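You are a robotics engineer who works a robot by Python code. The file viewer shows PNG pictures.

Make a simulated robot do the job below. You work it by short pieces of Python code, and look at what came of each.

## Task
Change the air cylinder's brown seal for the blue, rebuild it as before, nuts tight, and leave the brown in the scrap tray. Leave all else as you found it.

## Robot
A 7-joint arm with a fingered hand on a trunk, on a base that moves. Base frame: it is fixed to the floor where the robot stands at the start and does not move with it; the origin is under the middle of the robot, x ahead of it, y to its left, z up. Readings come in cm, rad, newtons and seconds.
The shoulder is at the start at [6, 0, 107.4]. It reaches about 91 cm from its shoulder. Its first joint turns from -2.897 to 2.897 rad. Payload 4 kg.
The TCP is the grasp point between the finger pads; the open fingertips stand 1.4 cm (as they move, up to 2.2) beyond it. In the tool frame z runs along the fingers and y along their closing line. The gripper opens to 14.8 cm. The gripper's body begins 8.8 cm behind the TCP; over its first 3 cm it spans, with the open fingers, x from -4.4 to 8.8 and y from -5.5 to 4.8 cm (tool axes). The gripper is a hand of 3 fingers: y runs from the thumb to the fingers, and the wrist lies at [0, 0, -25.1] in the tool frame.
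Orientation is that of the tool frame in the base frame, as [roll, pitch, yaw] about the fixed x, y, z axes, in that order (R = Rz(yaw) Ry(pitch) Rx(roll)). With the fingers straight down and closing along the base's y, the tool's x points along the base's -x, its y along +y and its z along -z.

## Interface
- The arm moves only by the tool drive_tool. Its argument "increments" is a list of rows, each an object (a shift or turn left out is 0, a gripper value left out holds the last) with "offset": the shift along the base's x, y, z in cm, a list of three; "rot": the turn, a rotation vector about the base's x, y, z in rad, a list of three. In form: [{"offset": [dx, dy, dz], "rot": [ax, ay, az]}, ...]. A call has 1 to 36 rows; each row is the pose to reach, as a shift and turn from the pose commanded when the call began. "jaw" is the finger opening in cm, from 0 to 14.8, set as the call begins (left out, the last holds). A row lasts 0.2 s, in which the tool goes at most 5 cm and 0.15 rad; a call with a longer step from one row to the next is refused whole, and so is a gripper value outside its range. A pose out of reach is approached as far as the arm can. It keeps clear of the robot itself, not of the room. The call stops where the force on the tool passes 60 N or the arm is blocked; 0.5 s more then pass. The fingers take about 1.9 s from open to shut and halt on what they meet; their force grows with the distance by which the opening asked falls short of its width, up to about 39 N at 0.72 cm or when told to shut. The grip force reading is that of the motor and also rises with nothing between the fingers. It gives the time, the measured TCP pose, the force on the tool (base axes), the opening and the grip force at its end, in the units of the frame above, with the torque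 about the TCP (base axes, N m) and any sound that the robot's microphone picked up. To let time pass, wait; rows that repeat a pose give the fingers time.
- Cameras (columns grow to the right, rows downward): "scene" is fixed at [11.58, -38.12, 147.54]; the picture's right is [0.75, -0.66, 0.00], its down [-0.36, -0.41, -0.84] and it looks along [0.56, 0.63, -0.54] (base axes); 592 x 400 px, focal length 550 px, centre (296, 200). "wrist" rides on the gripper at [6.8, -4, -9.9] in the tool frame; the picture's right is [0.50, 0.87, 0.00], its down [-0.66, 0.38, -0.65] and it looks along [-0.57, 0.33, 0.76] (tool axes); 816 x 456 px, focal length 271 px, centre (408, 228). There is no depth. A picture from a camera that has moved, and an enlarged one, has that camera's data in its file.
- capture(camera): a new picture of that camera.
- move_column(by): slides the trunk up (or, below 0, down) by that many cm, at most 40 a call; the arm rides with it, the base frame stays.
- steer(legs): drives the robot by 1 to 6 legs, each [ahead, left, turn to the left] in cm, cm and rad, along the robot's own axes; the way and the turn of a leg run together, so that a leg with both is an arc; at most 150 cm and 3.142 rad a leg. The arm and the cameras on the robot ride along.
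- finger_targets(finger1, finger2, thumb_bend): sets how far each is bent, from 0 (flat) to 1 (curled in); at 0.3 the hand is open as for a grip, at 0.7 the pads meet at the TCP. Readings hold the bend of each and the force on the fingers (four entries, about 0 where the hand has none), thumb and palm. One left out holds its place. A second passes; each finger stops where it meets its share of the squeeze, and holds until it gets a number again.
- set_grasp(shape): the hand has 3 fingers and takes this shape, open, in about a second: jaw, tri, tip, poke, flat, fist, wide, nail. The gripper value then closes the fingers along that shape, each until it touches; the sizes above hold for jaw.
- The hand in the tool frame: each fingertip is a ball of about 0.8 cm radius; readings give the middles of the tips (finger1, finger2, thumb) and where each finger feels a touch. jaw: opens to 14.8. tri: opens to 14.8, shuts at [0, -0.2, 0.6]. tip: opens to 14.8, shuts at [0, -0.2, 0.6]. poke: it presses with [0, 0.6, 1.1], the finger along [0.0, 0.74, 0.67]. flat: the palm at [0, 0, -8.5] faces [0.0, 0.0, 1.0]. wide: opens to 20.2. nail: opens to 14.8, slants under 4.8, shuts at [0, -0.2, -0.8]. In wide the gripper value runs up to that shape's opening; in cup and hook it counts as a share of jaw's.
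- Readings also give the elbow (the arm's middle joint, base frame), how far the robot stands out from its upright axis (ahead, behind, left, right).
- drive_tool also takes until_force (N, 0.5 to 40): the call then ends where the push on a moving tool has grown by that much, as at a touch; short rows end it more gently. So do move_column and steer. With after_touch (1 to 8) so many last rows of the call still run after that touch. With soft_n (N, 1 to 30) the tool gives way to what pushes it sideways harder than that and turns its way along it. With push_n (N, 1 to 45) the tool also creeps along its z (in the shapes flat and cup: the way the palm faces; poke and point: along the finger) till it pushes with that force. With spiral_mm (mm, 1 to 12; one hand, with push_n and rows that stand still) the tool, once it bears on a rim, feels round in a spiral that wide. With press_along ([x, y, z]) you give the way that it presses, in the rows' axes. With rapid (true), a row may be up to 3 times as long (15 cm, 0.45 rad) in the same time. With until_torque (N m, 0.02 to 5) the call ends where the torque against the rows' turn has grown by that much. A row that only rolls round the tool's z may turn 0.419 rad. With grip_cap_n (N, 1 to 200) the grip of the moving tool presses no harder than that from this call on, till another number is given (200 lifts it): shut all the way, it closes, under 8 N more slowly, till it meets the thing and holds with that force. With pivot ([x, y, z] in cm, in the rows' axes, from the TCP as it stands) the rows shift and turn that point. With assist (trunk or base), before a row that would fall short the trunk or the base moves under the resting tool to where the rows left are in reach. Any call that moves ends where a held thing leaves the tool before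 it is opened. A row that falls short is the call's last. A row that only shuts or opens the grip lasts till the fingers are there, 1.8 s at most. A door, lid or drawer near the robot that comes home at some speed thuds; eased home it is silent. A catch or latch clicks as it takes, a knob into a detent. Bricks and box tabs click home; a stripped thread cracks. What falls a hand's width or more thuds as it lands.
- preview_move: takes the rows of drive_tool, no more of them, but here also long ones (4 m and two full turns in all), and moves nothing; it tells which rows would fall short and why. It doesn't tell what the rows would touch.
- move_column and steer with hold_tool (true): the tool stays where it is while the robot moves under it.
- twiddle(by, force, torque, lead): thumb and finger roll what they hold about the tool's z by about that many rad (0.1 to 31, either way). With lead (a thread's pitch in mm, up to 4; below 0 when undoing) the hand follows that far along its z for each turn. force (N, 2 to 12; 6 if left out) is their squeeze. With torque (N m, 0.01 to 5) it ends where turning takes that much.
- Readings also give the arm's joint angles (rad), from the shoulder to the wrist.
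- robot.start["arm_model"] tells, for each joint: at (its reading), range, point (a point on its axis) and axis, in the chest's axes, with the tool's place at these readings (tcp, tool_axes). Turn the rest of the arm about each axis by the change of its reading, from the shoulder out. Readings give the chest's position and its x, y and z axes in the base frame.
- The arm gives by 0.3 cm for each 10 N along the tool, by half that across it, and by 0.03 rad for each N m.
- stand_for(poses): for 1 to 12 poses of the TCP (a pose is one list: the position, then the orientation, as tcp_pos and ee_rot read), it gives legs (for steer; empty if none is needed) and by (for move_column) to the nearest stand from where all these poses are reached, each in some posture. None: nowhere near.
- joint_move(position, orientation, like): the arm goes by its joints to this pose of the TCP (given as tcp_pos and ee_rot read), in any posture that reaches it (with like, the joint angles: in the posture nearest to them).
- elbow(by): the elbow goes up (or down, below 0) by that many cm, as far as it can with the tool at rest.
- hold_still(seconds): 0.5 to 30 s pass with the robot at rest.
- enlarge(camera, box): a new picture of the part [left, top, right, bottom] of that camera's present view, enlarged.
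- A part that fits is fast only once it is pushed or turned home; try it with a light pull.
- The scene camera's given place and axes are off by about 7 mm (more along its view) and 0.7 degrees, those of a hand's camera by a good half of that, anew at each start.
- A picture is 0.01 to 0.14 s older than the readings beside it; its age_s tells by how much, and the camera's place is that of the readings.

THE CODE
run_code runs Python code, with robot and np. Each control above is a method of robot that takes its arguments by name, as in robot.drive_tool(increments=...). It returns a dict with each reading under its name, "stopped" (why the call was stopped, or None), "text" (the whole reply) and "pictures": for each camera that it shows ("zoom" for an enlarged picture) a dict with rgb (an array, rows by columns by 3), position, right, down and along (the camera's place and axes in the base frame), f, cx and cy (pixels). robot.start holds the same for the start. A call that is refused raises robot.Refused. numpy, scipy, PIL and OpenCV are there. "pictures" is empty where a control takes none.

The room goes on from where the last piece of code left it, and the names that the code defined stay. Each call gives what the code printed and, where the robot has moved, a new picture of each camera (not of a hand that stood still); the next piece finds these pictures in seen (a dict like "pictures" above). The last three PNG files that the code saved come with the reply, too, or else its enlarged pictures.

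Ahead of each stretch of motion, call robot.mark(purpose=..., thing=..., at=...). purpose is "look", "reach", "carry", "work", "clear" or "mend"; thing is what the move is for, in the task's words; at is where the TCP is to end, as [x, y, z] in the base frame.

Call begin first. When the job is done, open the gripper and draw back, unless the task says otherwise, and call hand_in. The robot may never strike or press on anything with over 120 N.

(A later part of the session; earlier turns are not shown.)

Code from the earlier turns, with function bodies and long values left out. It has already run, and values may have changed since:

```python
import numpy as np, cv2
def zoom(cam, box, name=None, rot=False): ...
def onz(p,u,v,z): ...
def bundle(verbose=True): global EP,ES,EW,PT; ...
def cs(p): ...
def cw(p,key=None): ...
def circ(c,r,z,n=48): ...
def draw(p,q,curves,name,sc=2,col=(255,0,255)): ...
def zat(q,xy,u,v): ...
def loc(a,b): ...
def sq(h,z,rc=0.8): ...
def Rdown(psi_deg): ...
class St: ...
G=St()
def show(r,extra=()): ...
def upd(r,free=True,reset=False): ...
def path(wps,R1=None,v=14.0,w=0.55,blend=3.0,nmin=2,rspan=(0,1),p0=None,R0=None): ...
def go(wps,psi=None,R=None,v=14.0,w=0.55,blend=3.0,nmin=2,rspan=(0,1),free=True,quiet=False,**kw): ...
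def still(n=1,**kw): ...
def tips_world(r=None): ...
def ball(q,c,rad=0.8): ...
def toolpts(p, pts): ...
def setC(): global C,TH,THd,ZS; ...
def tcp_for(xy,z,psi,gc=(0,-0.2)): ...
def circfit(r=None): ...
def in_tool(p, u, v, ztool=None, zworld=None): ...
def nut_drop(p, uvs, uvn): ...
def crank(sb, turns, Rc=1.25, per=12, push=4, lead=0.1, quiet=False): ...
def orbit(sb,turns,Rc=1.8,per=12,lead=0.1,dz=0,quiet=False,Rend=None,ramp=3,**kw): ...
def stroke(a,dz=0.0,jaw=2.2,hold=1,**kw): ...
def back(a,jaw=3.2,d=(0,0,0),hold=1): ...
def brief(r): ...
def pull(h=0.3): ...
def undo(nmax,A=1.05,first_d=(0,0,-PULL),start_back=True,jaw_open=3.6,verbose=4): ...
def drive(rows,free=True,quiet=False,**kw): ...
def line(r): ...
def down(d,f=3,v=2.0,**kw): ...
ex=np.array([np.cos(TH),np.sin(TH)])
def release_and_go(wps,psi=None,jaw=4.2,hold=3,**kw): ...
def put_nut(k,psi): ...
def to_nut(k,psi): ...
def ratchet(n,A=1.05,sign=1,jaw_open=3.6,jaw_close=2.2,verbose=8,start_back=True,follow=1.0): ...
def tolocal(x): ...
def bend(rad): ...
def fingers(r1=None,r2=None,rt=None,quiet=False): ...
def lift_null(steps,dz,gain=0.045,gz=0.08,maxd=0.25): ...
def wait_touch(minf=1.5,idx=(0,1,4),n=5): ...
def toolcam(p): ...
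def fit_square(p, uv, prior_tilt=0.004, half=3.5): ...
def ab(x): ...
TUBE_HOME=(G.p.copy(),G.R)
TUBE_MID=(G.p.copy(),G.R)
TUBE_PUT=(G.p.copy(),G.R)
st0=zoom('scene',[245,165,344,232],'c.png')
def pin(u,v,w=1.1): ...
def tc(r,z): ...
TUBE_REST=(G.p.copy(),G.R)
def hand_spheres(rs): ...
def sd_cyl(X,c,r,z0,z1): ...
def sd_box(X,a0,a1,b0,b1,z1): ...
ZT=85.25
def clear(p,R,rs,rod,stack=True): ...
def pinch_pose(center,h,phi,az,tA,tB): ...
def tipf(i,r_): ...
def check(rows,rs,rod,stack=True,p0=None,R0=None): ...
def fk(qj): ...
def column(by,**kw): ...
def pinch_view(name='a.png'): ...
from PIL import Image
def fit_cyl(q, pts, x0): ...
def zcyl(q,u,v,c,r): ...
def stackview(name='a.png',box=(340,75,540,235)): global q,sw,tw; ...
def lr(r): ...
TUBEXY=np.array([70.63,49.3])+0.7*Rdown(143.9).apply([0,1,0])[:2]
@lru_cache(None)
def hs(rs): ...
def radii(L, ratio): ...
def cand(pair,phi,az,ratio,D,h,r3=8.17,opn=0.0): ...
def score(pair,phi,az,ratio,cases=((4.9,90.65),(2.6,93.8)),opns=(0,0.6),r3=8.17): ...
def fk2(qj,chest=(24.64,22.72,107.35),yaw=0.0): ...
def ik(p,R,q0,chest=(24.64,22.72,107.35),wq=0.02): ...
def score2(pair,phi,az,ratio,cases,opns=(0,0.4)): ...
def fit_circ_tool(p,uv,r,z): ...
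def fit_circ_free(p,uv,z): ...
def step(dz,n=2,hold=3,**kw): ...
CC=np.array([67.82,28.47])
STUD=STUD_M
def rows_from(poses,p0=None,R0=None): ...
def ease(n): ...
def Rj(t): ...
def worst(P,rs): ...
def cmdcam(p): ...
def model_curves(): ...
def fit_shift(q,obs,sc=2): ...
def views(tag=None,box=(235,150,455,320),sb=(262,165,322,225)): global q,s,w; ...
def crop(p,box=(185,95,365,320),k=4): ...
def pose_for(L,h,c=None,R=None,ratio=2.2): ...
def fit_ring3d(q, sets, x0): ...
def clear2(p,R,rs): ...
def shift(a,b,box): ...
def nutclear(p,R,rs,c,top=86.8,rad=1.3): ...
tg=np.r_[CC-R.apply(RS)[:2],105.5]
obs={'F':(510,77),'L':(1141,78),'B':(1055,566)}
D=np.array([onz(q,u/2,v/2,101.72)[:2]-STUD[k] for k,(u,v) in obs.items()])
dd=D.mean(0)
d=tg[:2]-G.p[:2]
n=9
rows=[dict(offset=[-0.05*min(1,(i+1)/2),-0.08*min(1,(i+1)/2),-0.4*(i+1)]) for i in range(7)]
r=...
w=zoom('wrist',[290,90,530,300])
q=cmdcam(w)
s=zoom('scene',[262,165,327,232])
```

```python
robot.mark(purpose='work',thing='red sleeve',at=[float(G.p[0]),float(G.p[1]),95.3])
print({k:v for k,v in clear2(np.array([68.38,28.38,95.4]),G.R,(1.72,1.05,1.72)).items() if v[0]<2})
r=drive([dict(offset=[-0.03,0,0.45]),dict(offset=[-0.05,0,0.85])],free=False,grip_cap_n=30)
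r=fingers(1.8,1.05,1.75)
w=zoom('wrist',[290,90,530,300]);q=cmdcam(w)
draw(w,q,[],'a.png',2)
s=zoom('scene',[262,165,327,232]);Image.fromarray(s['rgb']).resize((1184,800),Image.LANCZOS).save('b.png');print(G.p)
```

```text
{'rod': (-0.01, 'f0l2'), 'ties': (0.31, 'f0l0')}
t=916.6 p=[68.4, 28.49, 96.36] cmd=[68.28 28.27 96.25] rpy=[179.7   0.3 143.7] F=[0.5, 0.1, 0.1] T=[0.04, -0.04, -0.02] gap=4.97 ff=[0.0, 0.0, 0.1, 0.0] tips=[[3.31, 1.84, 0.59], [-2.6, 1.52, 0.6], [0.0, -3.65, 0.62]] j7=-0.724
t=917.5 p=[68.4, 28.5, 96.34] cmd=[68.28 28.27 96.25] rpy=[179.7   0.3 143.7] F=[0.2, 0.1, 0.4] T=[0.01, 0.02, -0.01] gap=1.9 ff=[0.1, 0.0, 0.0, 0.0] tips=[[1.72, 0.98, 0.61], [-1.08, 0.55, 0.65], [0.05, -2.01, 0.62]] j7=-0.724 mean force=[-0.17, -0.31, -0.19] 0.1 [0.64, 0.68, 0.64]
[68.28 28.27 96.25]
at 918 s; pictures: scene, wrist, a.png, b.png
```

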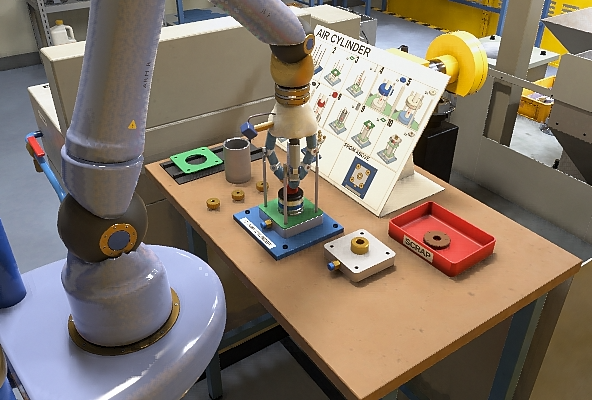

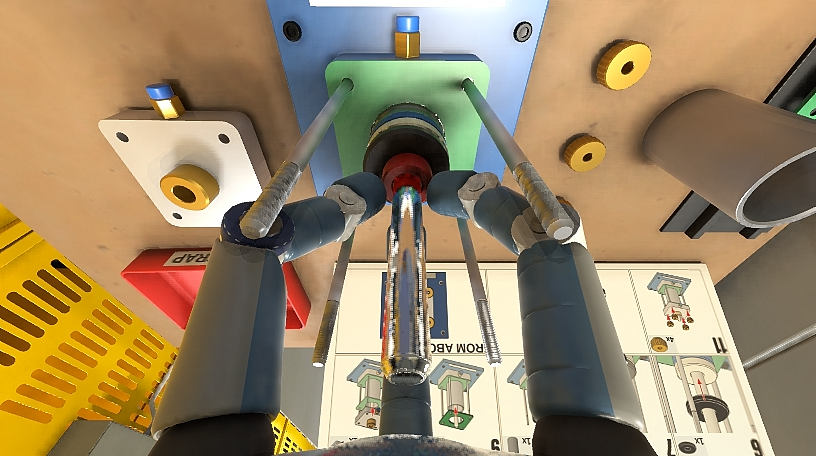

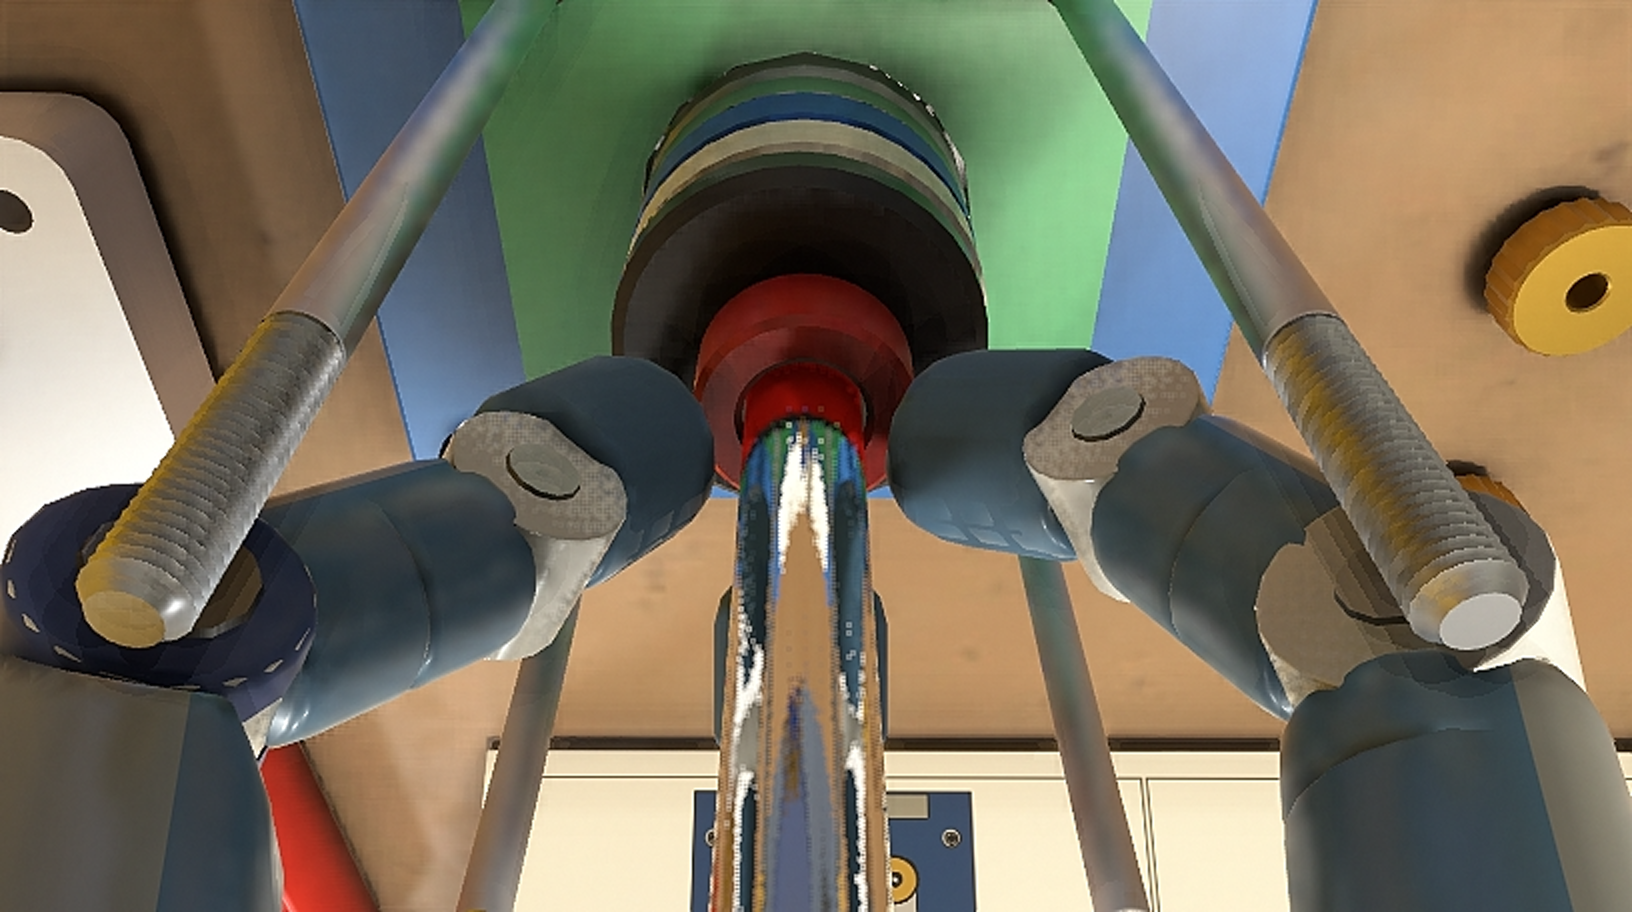

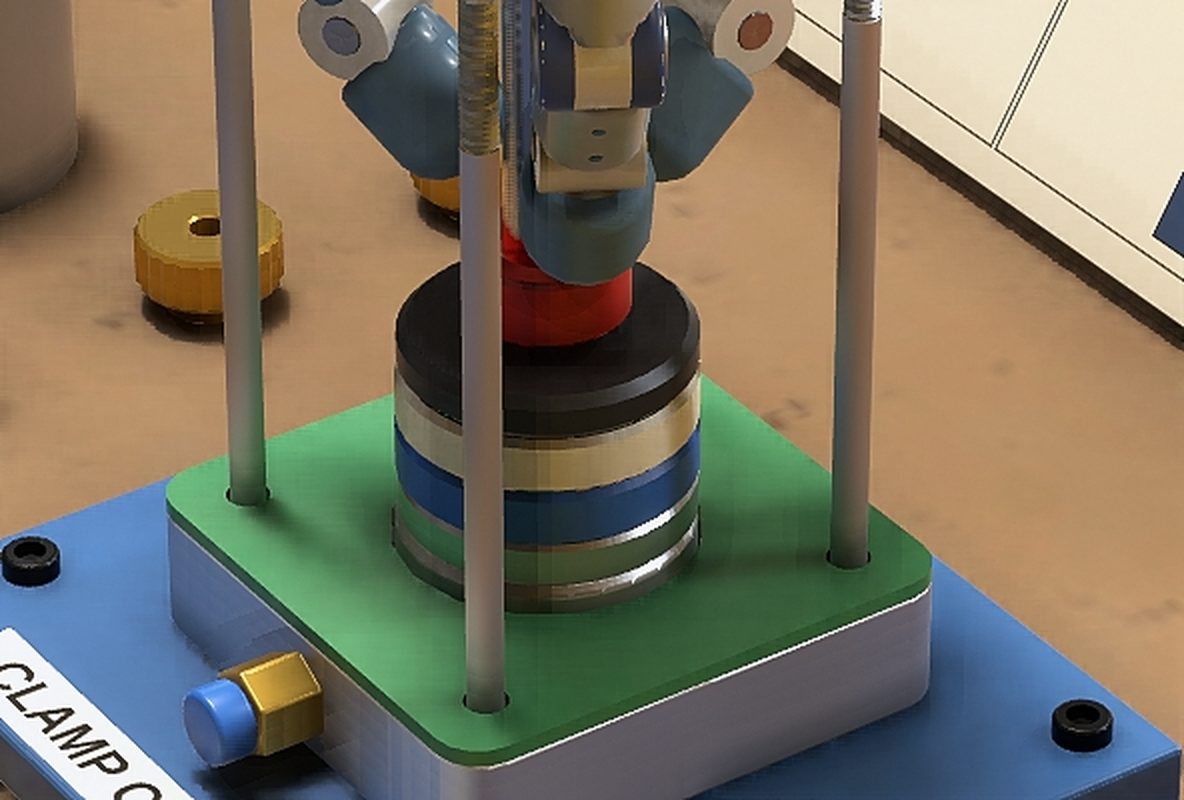

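```python
s_pre=zoom('scene',[280,178,310,200])
r=fingers(1.52,0.95,1.5)
r=down(0.9,4,v=1.0,free=False);print([l for l in r['text'].split('\n') if 'heard' in l or 'sound' in l])
s=zoom('scene',[262,165,327,232]);Image.fromarray(s['rgb']).resize((1184,800),Image.LANCZOS).save('b.png');print(G.p)
w=zoom('wrist',[290,90,530,300]);q=cmdcam(w)
draw(w,q,[],'a.png',2)
```

```text
t=918.8 p=[68.38, 28.52, 96.34] cmd=[68.28 28.27 96.25] rpy=[179.7   0.3 143.7] F=[0.1, 0.5, 0.8] T=[0.01, 0.03, 0.01] gap=1.16 ff=[1.6, 0.1, 1.0, 0.0] tips=[[1.31, 0.84, 0.59], [-0.89, 0.53, 0.62], [-0.09, -1.52, 0.6]] j7=-0.723 mean force=[-0.12, 0.45, 0.18] touch=[[0.94, 0.2, 0.62], None, [0.24, -0.85, 0.55]] 1.5 [0.66, 0.69, 0.66]
t=920.3 p=[68.4, 28.53, 95.47] cmd=[68.28 28.27 95.35] rpy=[179.7   0.3 143.7] F=[-0.6, 0.5, 2.3] T=[-0.02, 0.0, -0.01] gap=1.11 ff=[3.1, 0.1, 2.1, 0.0] tips=[[1.18, 0.8, 0.57], [-0.89, 0.53, 0.62], [-0.09, -1.52, 0.6]] j7=-0.717 touch=[[0.96, 0.26, 0.6], None, [0.2, -0.87, 0.68]]
[]
[68.28 28.27 95.35]
at 920 s; pictures: scene, wrist, b.png, a.png
```

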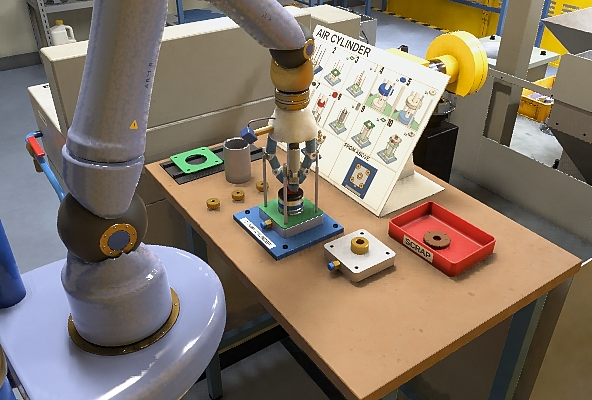

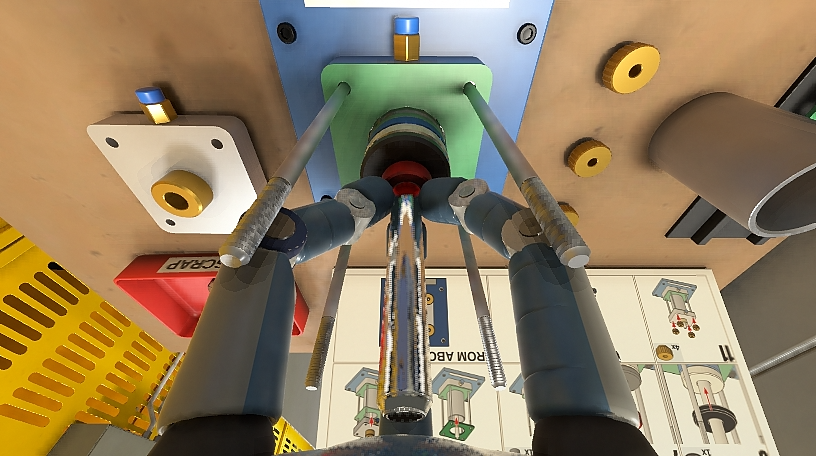

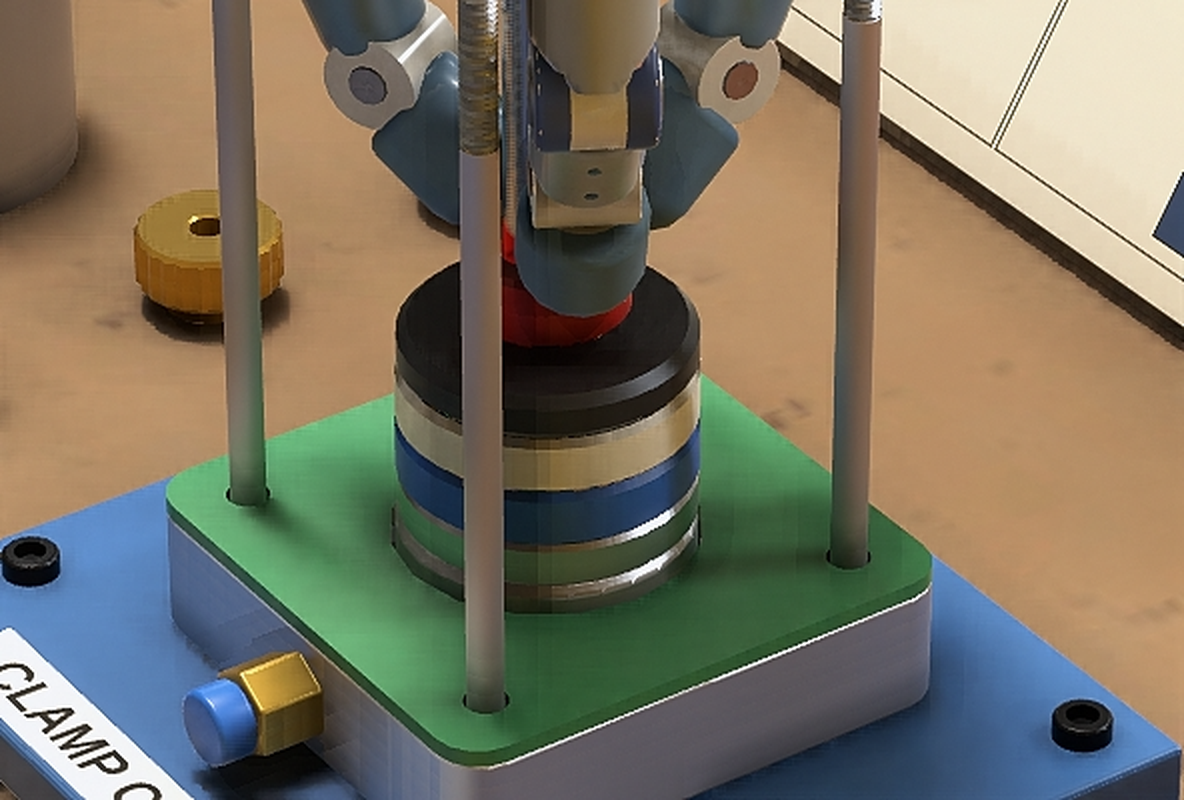

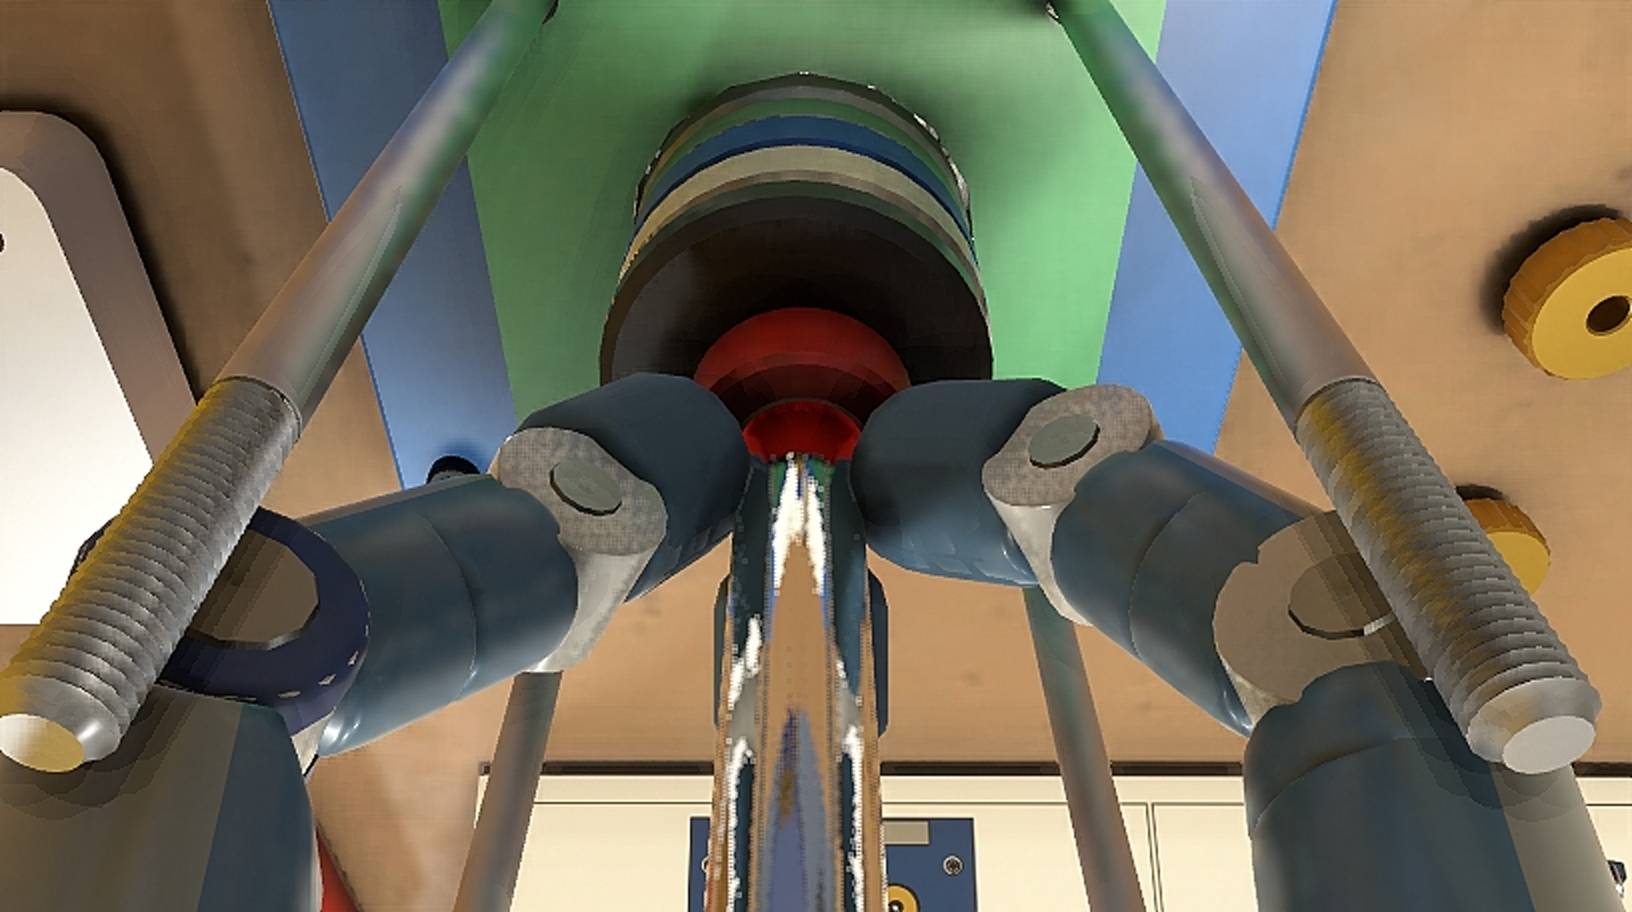

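```python
def heard(r): return [l for l in r['text'].split('\n') if 'heard' in l or 'sound' in l or 'click' in l]
for i in range(3):
    r=drive([dict(offset=[0,0,-0.15])]*3,free=False,quiet=True)
    print(r['tcp_pos'],G.p[2],r.get('mean force'),r['finger forces'],r['fingertips'],r.get('touch'),heard(r))
    if heard(r) or r['finger forces'][5]>1 or r['mean force'][2]>12: break
s=zoom('scene',[280,178,310,200])
Image.fromarray(np.hstack([s_pre['rgb'],s['rgb']])).save('b.png')
w=zoom('wrist',[290,90,530,300]);q=cmdcam(w)
draw(w,q,[],'a.png',2)
```

```text
[68.52, 28.44, 95.46] 95.46 [-1.25, 1.17, 4.58] [0.1, 0.0, 0.0, 0.0, 1.8, 0.0] [[1.6, 0.81, 0.72], [-0.89, 0.53, 0.62], [0.0, -1.5, 0.73]] [None, None, [0.22, -0.78, 0.69]] ['heard: snap']
at 922 s; pictures: scene, wrist, b.png, a.png
```

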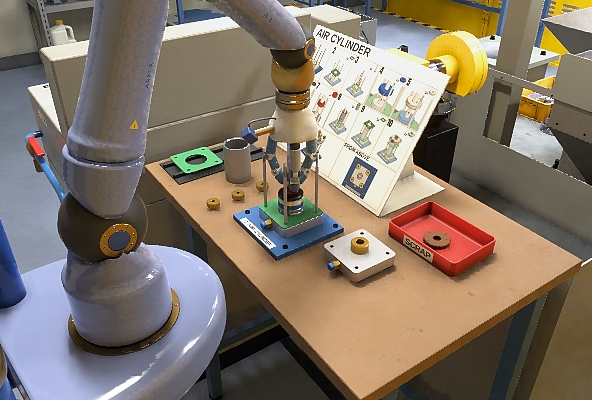

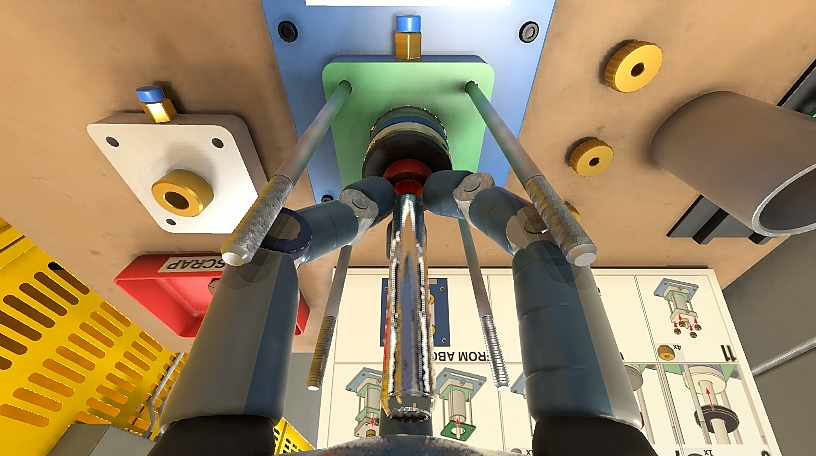

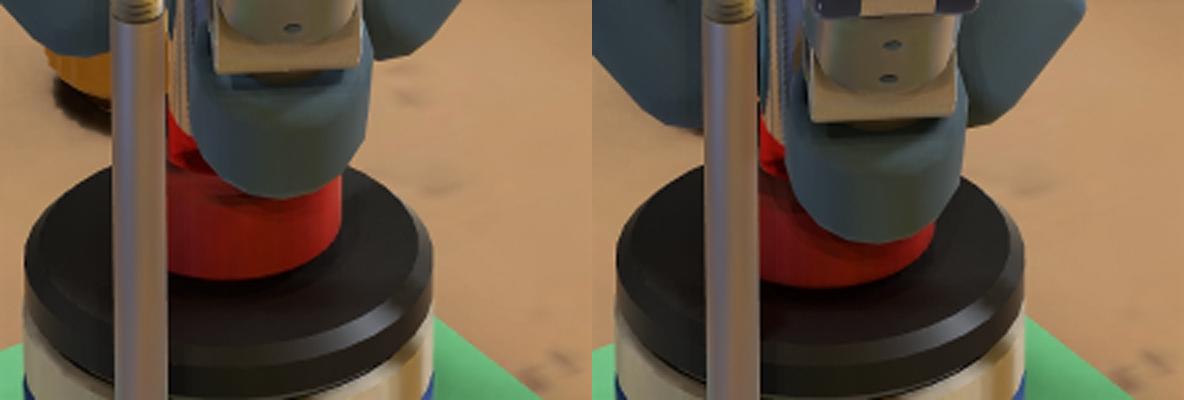

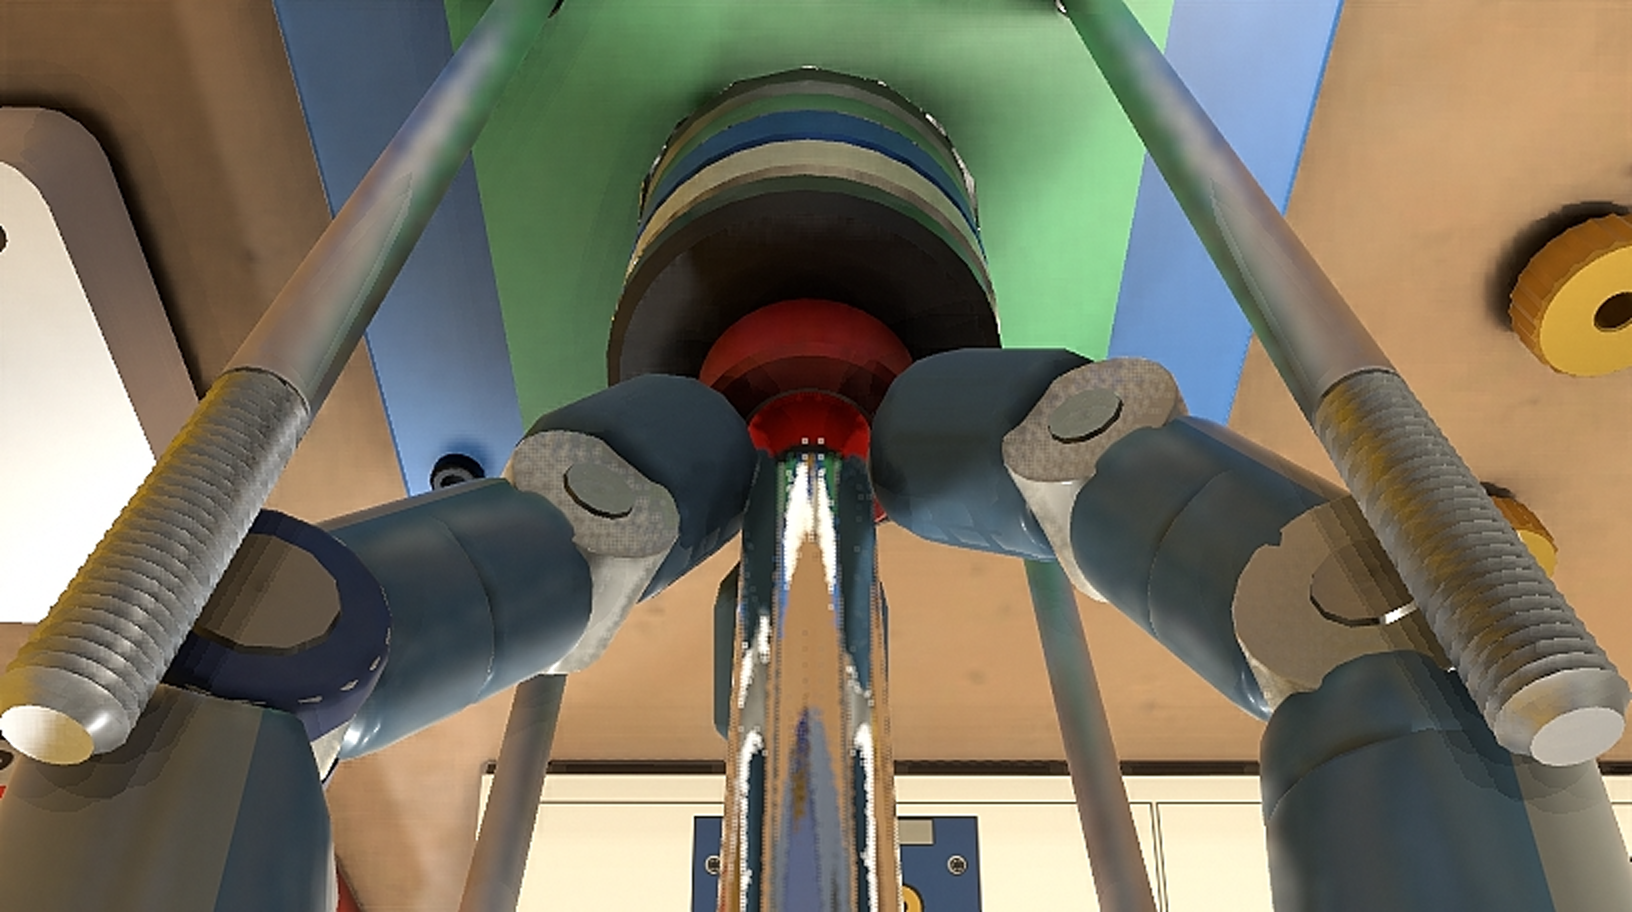

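```python
print(G.last['text'])
robot.mark(purpose='clear',thing='red sleeve',at=[68.4,28.45,106.5])
r=fingers(2.6,1.9,2.6);print(heard(r))
r=go([G.p+[0,0,3.5]],v=5,free=False);print(heard(r))
s=zoom('scene',[262,165,327,232])
Image.fromarray(np.hstack([st0['rgb'][60:330,170:380],s['rgb'][60:330,170:380]])).resize((1260,810),Image.LANCZOS).save('b.png')
```

```text
time: 921.6
tcp_pos: [68.52, 28.44, 95.46]
ee_rot: [3.136, 0.004, 2.508]
ft_force: [-0.6, -0.5, 1.1]
mean force: [-1.25, 1.17, 4.58]
torque: [0.01, -0.01, 0.05]
finger_gap: 1.23
finger_force: 0.7
shape: fingers
bend: [0.64, 0.69, 0.67]
finger forces: [0.1, 0.0, 0.0, 0.0, 1.8, 0.0]
fingertips: [[1.6, 0.81, 0.72], [-0.89, 0.53, 0.62], [0.0, -1.5, 0.73]]
touch: [-, -, [0.22, -0.78, 0.69]]
joint angles: [0.066, 0.227, 0.25, 2.04, -0.072, 0.876, -0.719]
elbow: [41.56, 22.79, 138.45]
joints allow a turn about the tool's z of: [3.84, -3.142]
trunk travel left (down, up): [-49.8, 9.2]
robot x, y, heading: [24.73, 22.63, -0.002]
stands out: [49.3, 30.8, 32.9, 28.8]
chest position: [24.5, 22.59, 106.31]
chest axes: [[1.0, -0.0059, 0.0], [0.0059, 1.0, 0.0001], [-0.0001, -0.0001, 1.0]]
heard: snap
stopped in row 3: the held thing left the tool; the commanded pose is now the measured one
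t=922.7 p=[68.56, 28.43, 95.51] cmd=[68.52 28.44 95.46] rpy=[179.7   0.3 143.7] F=[-0.9, -0.4, 0.1] T=[0.02, -0.01, -0.04] gap=3.11 ff=[0.1, 0.0, 0.1, 0.1] tips=[[2.22, 1.33, 0.57], [-1.61, 1.04, 0.65], [0.02, -2.78, 0.54]] j7=-0.717 mean force=[0.09, -0.59, 0.07] 0.0 [0.6, 0.64, 0.6]
[]
t=923.9 p=[68.55, 28.46, 98.88] cmd=[68.52 28.44 98.96] rpy=[179.7   0.3 143.7] F=[0.0, -0.2, 0.6] T=[-0.01, 0.0, 0.01] gap=3.08 ff=[0.0, 0.1, 0.0, 0.1] tips=[[2.22, 1.33, 0.57], [-1.61, 1.04, 0.65], [0.02, -2.78, 0.54]] j7=-0.737
[]
at 924 s; pictures: scene, wrist, b.png
```

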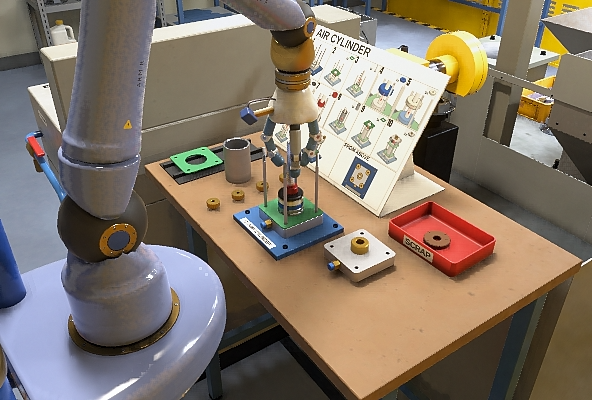

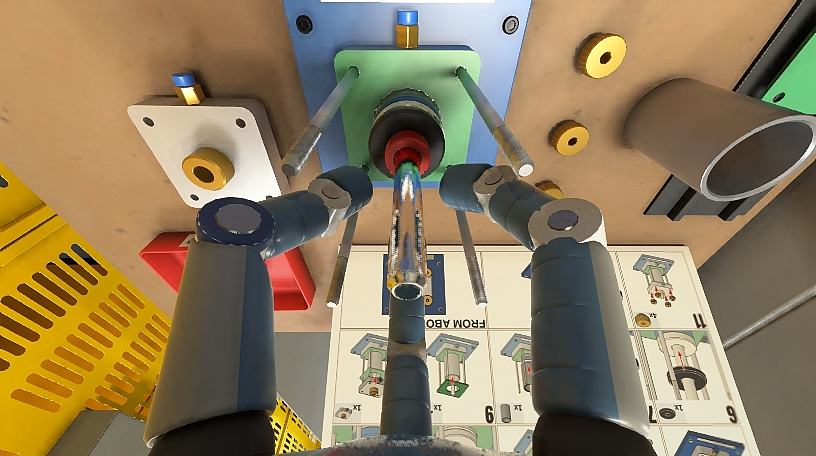

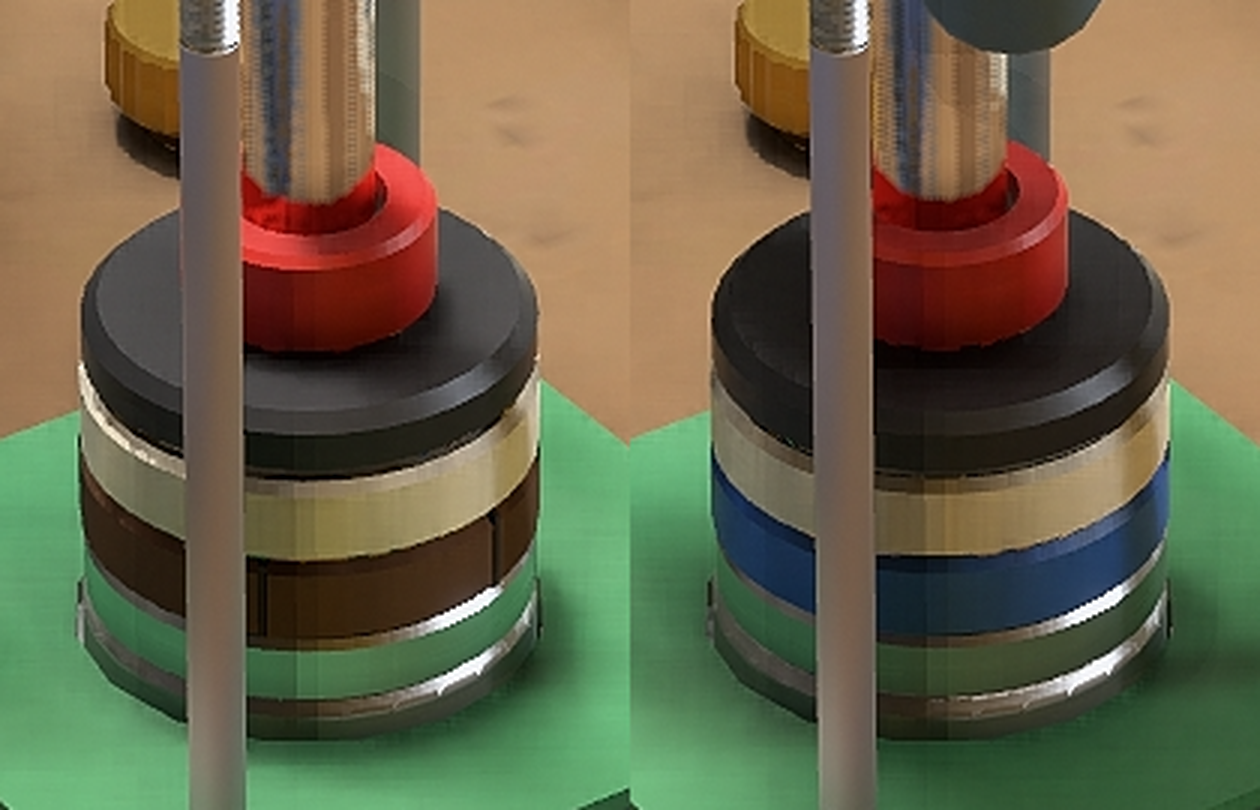

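```python
s=zoom('scene',[200,130,280,190]);qs=cs(s)
draw(s,qs,[circ(TUBEXY,2.9,ZT),circ(TUBEXY,2.9,ZT+8.45),circ(TUBEXY,2.5,ZT+8.45)],'b.png',2)
w=zoom('wrist',[600,60,816,220]);q=cmdcam(w)
draw(w,q,[circ(TUBEXY,2.9,ZT),circ(TUBEXY,2.9,ZT+8.45),circ(TUBEXY,2.5,ZT+8.45)],'a.png',2)
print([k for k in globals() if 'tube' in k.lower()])
```

```text
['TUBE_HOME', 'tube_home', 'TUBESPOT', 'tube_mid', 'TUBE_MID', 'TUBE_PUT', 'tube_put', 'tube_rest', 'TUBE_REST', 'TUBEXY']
at 924 s; pictures: b.png, a.png
```

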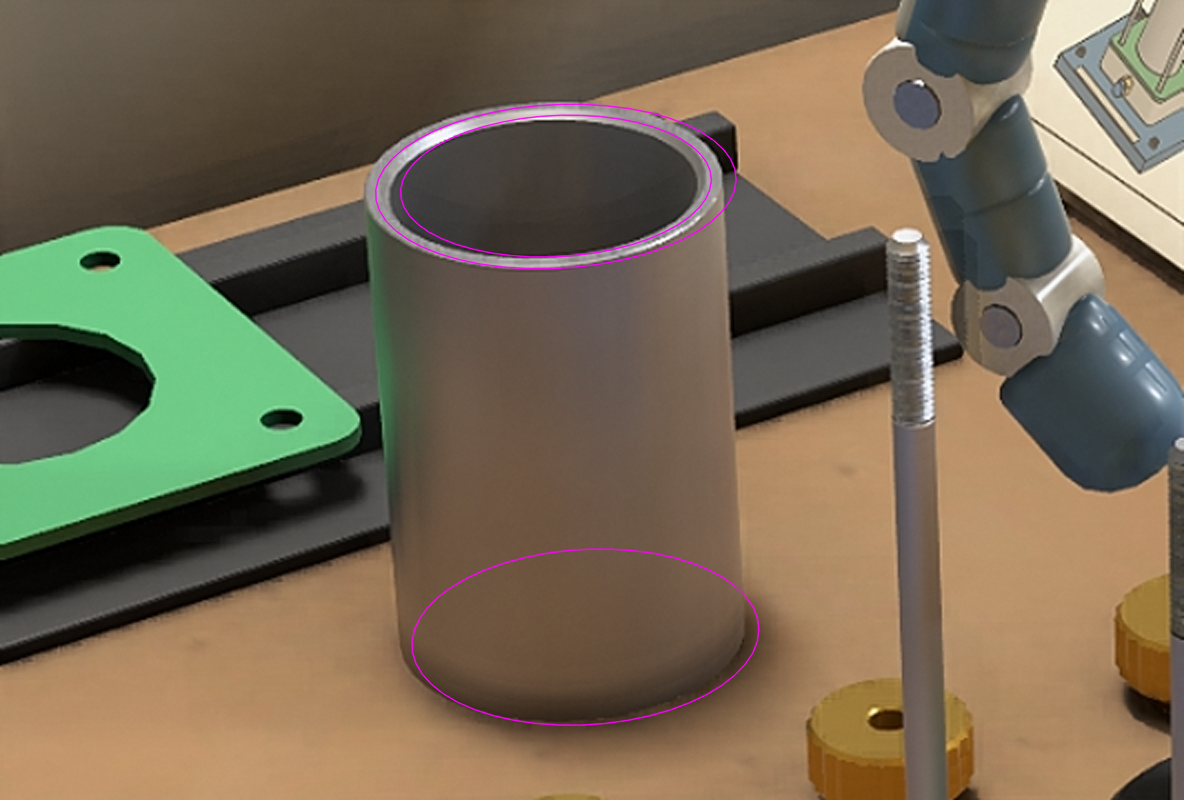

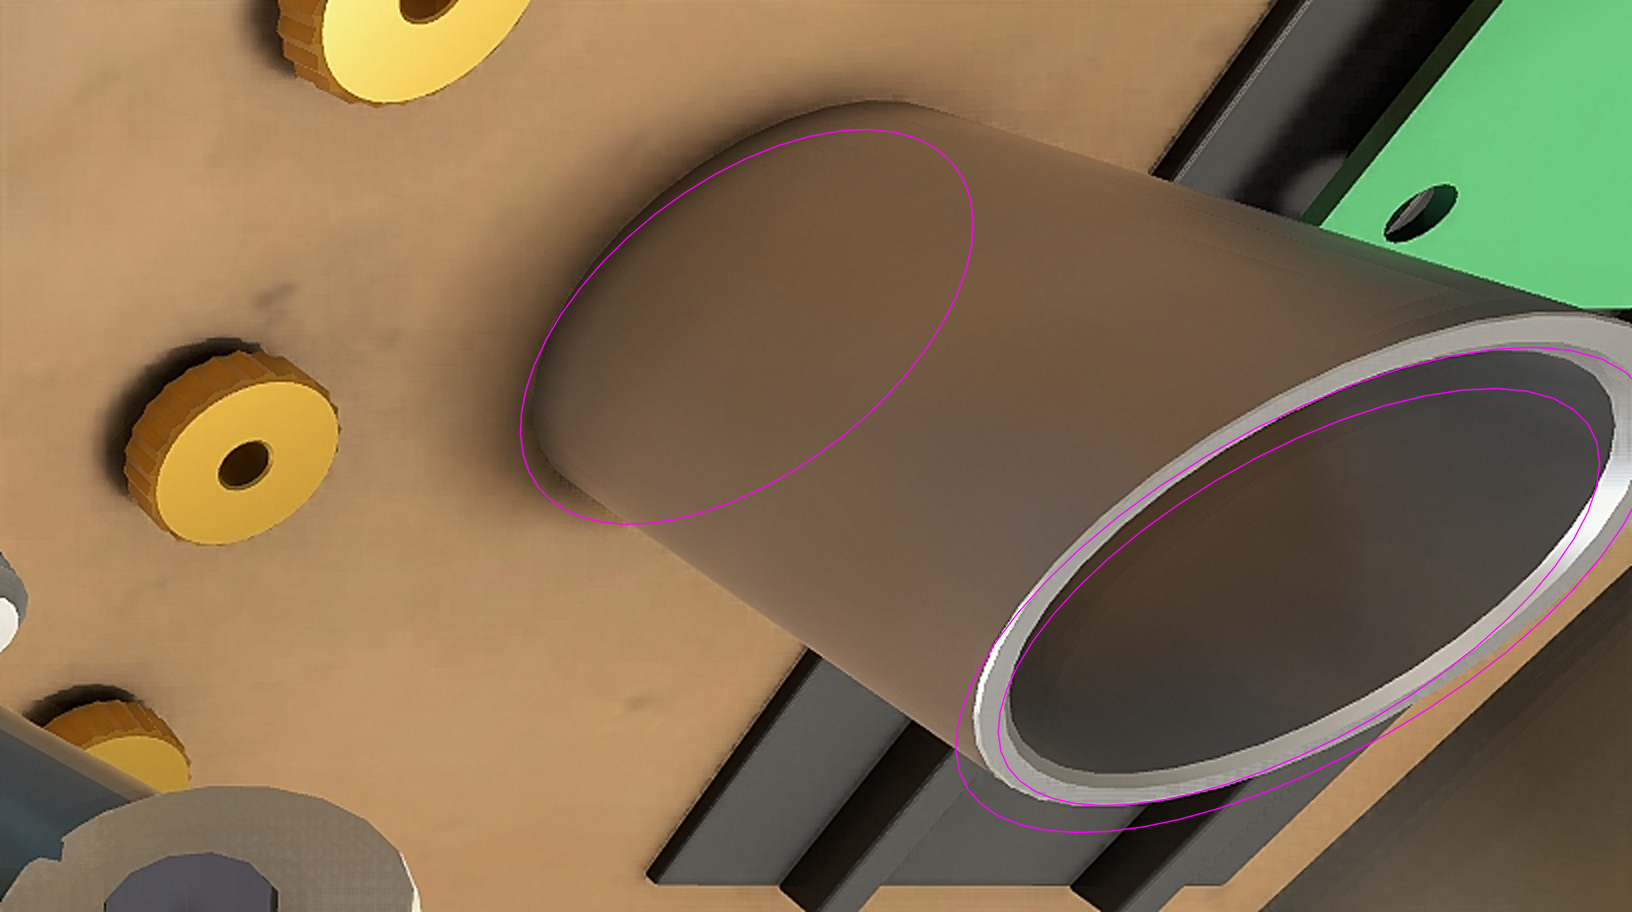

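```python
print(TUBE_HOME,TUBE_MID,TUBE_PUT,TUBE_REST)
TB=np.array([70.82,49.98])
R=Rdown(143.6);RT=np.array([0.35,-0.2,0])
pk=np.r_[TB-R.apply(RT)[:2],93.2]
robot.mark(purpose='reach',thing='tube',at=[float(x) for x in pk])
p=G.p.copy()
r=go([[p[0],p[1],107.3],[pk[0],pk[1],106.0],[pk[0],pk[1],96.5]],R=R,v=12,blend=[2.0,6],jaw=7.4,grip_cap_n=20)
w=zoom('wrist',[290,90,530,300]);q=cmdcam(w)
draw(w,q,[circ(TB,2.9,ZT),circ(TB,2.9,ZT+8.45),circ(TB,2.5,ZT+8.45)],'a.png',2)
```

```text
(array([68.18, 28.4 , 96.7 ]), Rotation.from_matrix(array([[-0.81,  0.59, -0.  ],
                            [ 0.59,  0.81,  0.  ],
                            [ 0.  ,  0.  , -1.  ]]))) (array([ 68.18,  28.4 , 103.4 ]), Rotation.from_matrix(array([[-0.81,  0.59, -0.  ],
                            [ 0.59,  0.81,  0.  ],
                            [ 0.  ,  0.  , -1.  ]]))) (array([70.63, 49.3 , 93.39]), Rotation.from_matrix(array([[-0.81,  0.59,  0.  ],
                            [ 0.59,  0.81,  0.  ],
                            [ 0.  ,  0.  , -1.  ]]))) (array([70.65, 49.28, 93.3 ]), Rotation.from_matrix(array([[-0.81,  0.59,  0.  ],
                            [ 0.59,  0.81,  0.  ],
                            [-0.  ,  0.  , -1.  ]])))
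t=927.5 p=[71.41, 50.13, 96.69] cmd=[71.32 50.03 96.59] rpy=[179.8   0.3 143.7] F=[0.6, -0.4, 0.2] T=[0.03, -0.02, 0.02] gap=7.34 ff=[0.1, 0.0, 0.1, 0.1] tips=[[3.93, 2.24, 0.58], [-3.76, 2.21, 0.61], [-0.01, -4.5, 0.53]] j7=-0.188
at 928 s; pictures: scene, wrist, a.png
```

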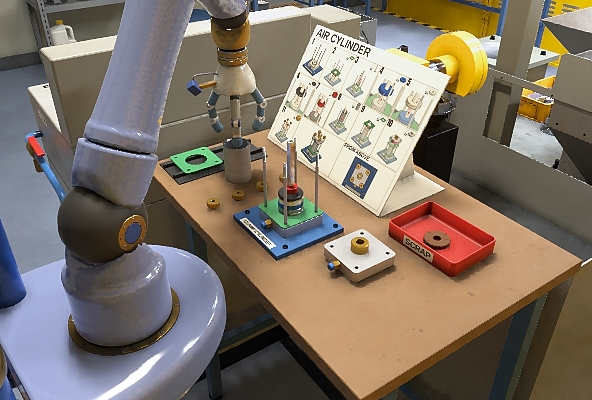

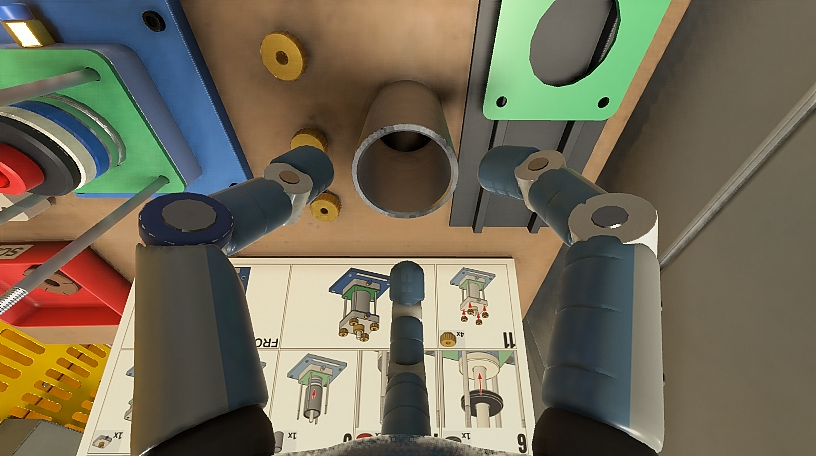

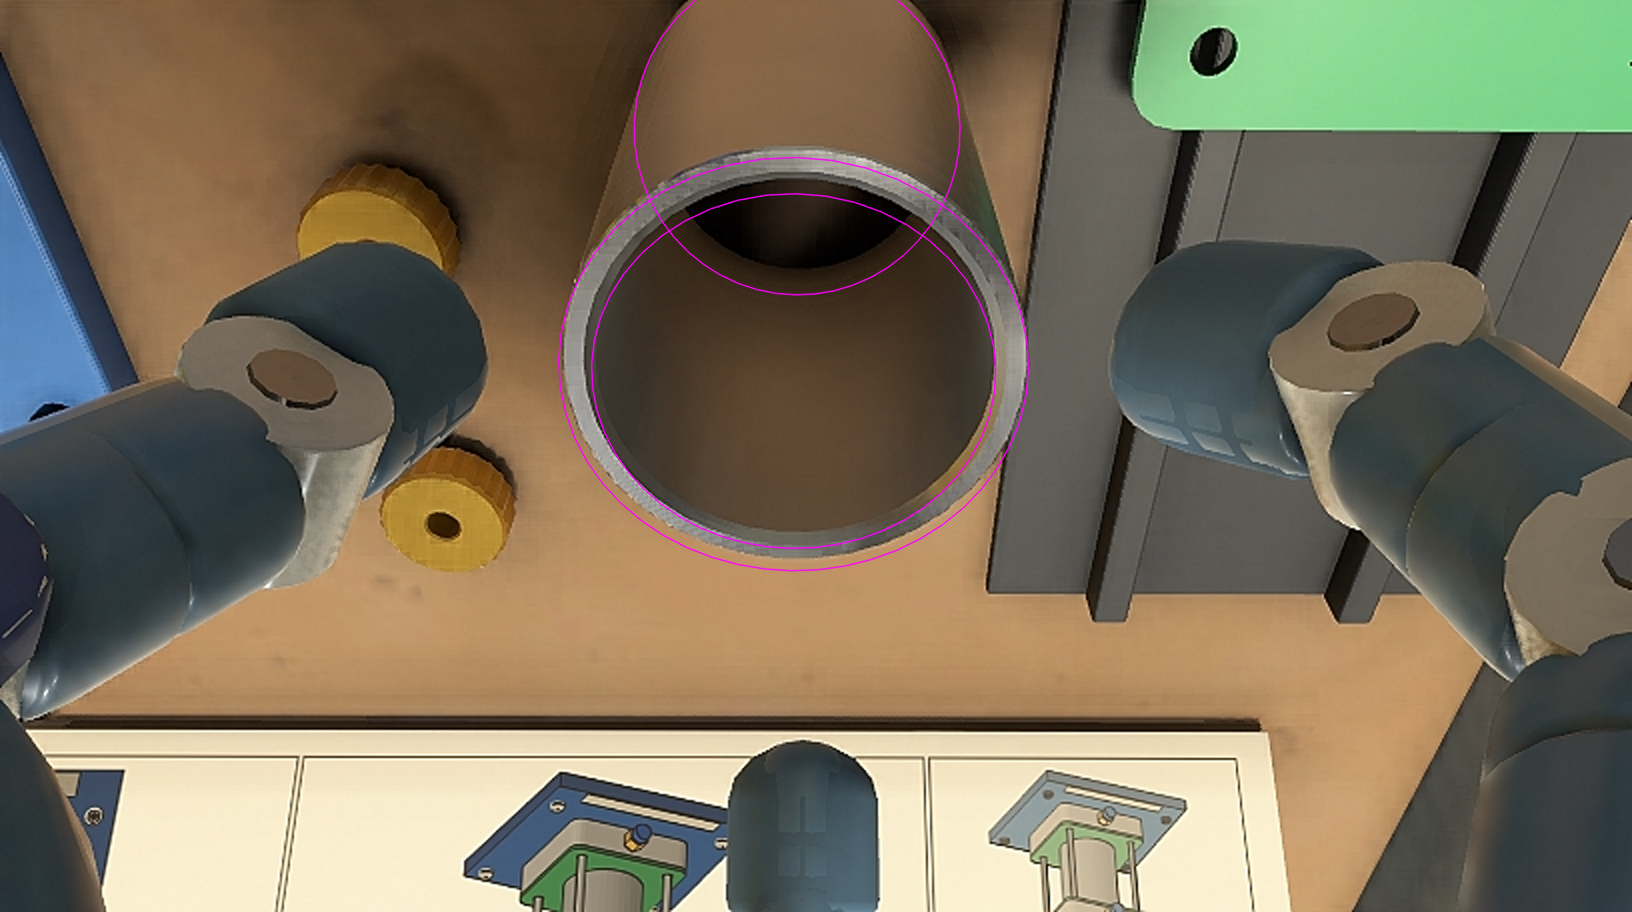

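```python
TB=TB-0.18*ex
pk=np.r_[TB-G.R.apply(RT)[:2],93.0];print(pk)
r=go([[pk[0],pk[1],95.2],pk],v=4,blend=0.7,until_force=3)
r=fingers(3.4,2.8,3.4);print(wait_touch(2.5))
w=zoom('wrist',[290,90,530,300]);q=cmdcam(w)
draw(w,q,[circ(TB,2.9,ZT),circ(TB,2.9,ZT+8.45),circ(TB,2.5,ZT+8.45)],'a.png',2)
s=zoom('scene',[200,120,280,190]);qs=cs(s)
draw(s,qs,[],'b.png',2)
```

```text
[71.04 49.95 93.  ]
t=929.5 p=[70.97, 49.87, 92.81] cmd=[71.02 49.93 92.94] rpy=[179.7   0.3 143.7] F=[0.2, 0.3, 0.7] T=[0.01, 0.0, 0.0] gap=7.34 ff=[0.1, 0.0, 0.0, 0.0] tips=[[3.93, 2.24, 0.58], [-3.76, 2.21, 0.61], [-0.01, -4.5, 0.53]] j7=-0.166
t=930.7 p=[70.98, 49.87, 92.82] cmd=[71.02 49.93 92.94] rpy=[179.8   0.3 143.7] F=[-0.4, 0.5, 0.8] T=[-0.02, 0.01, -0.01] gap=4.88 ff=[3.1, 6.4, 5.1, 0.1] tips=[[3.17, 1.79, 0.6], [-2.48, 1.38, 0.5], [-0.01, -3.72, 0.61]] j7=-0.166 mean force=[0.23, 0.2, 0.07] touch=[[2.67, 1.42, 0.56], [-1.98, 1.26, 0.55], [-0.08, -3.07, 0.55]] 7.5 [0.54, 0.59, 0.55]
True
at 931 s; pictures: scene, wrist, a.png, b.png
```

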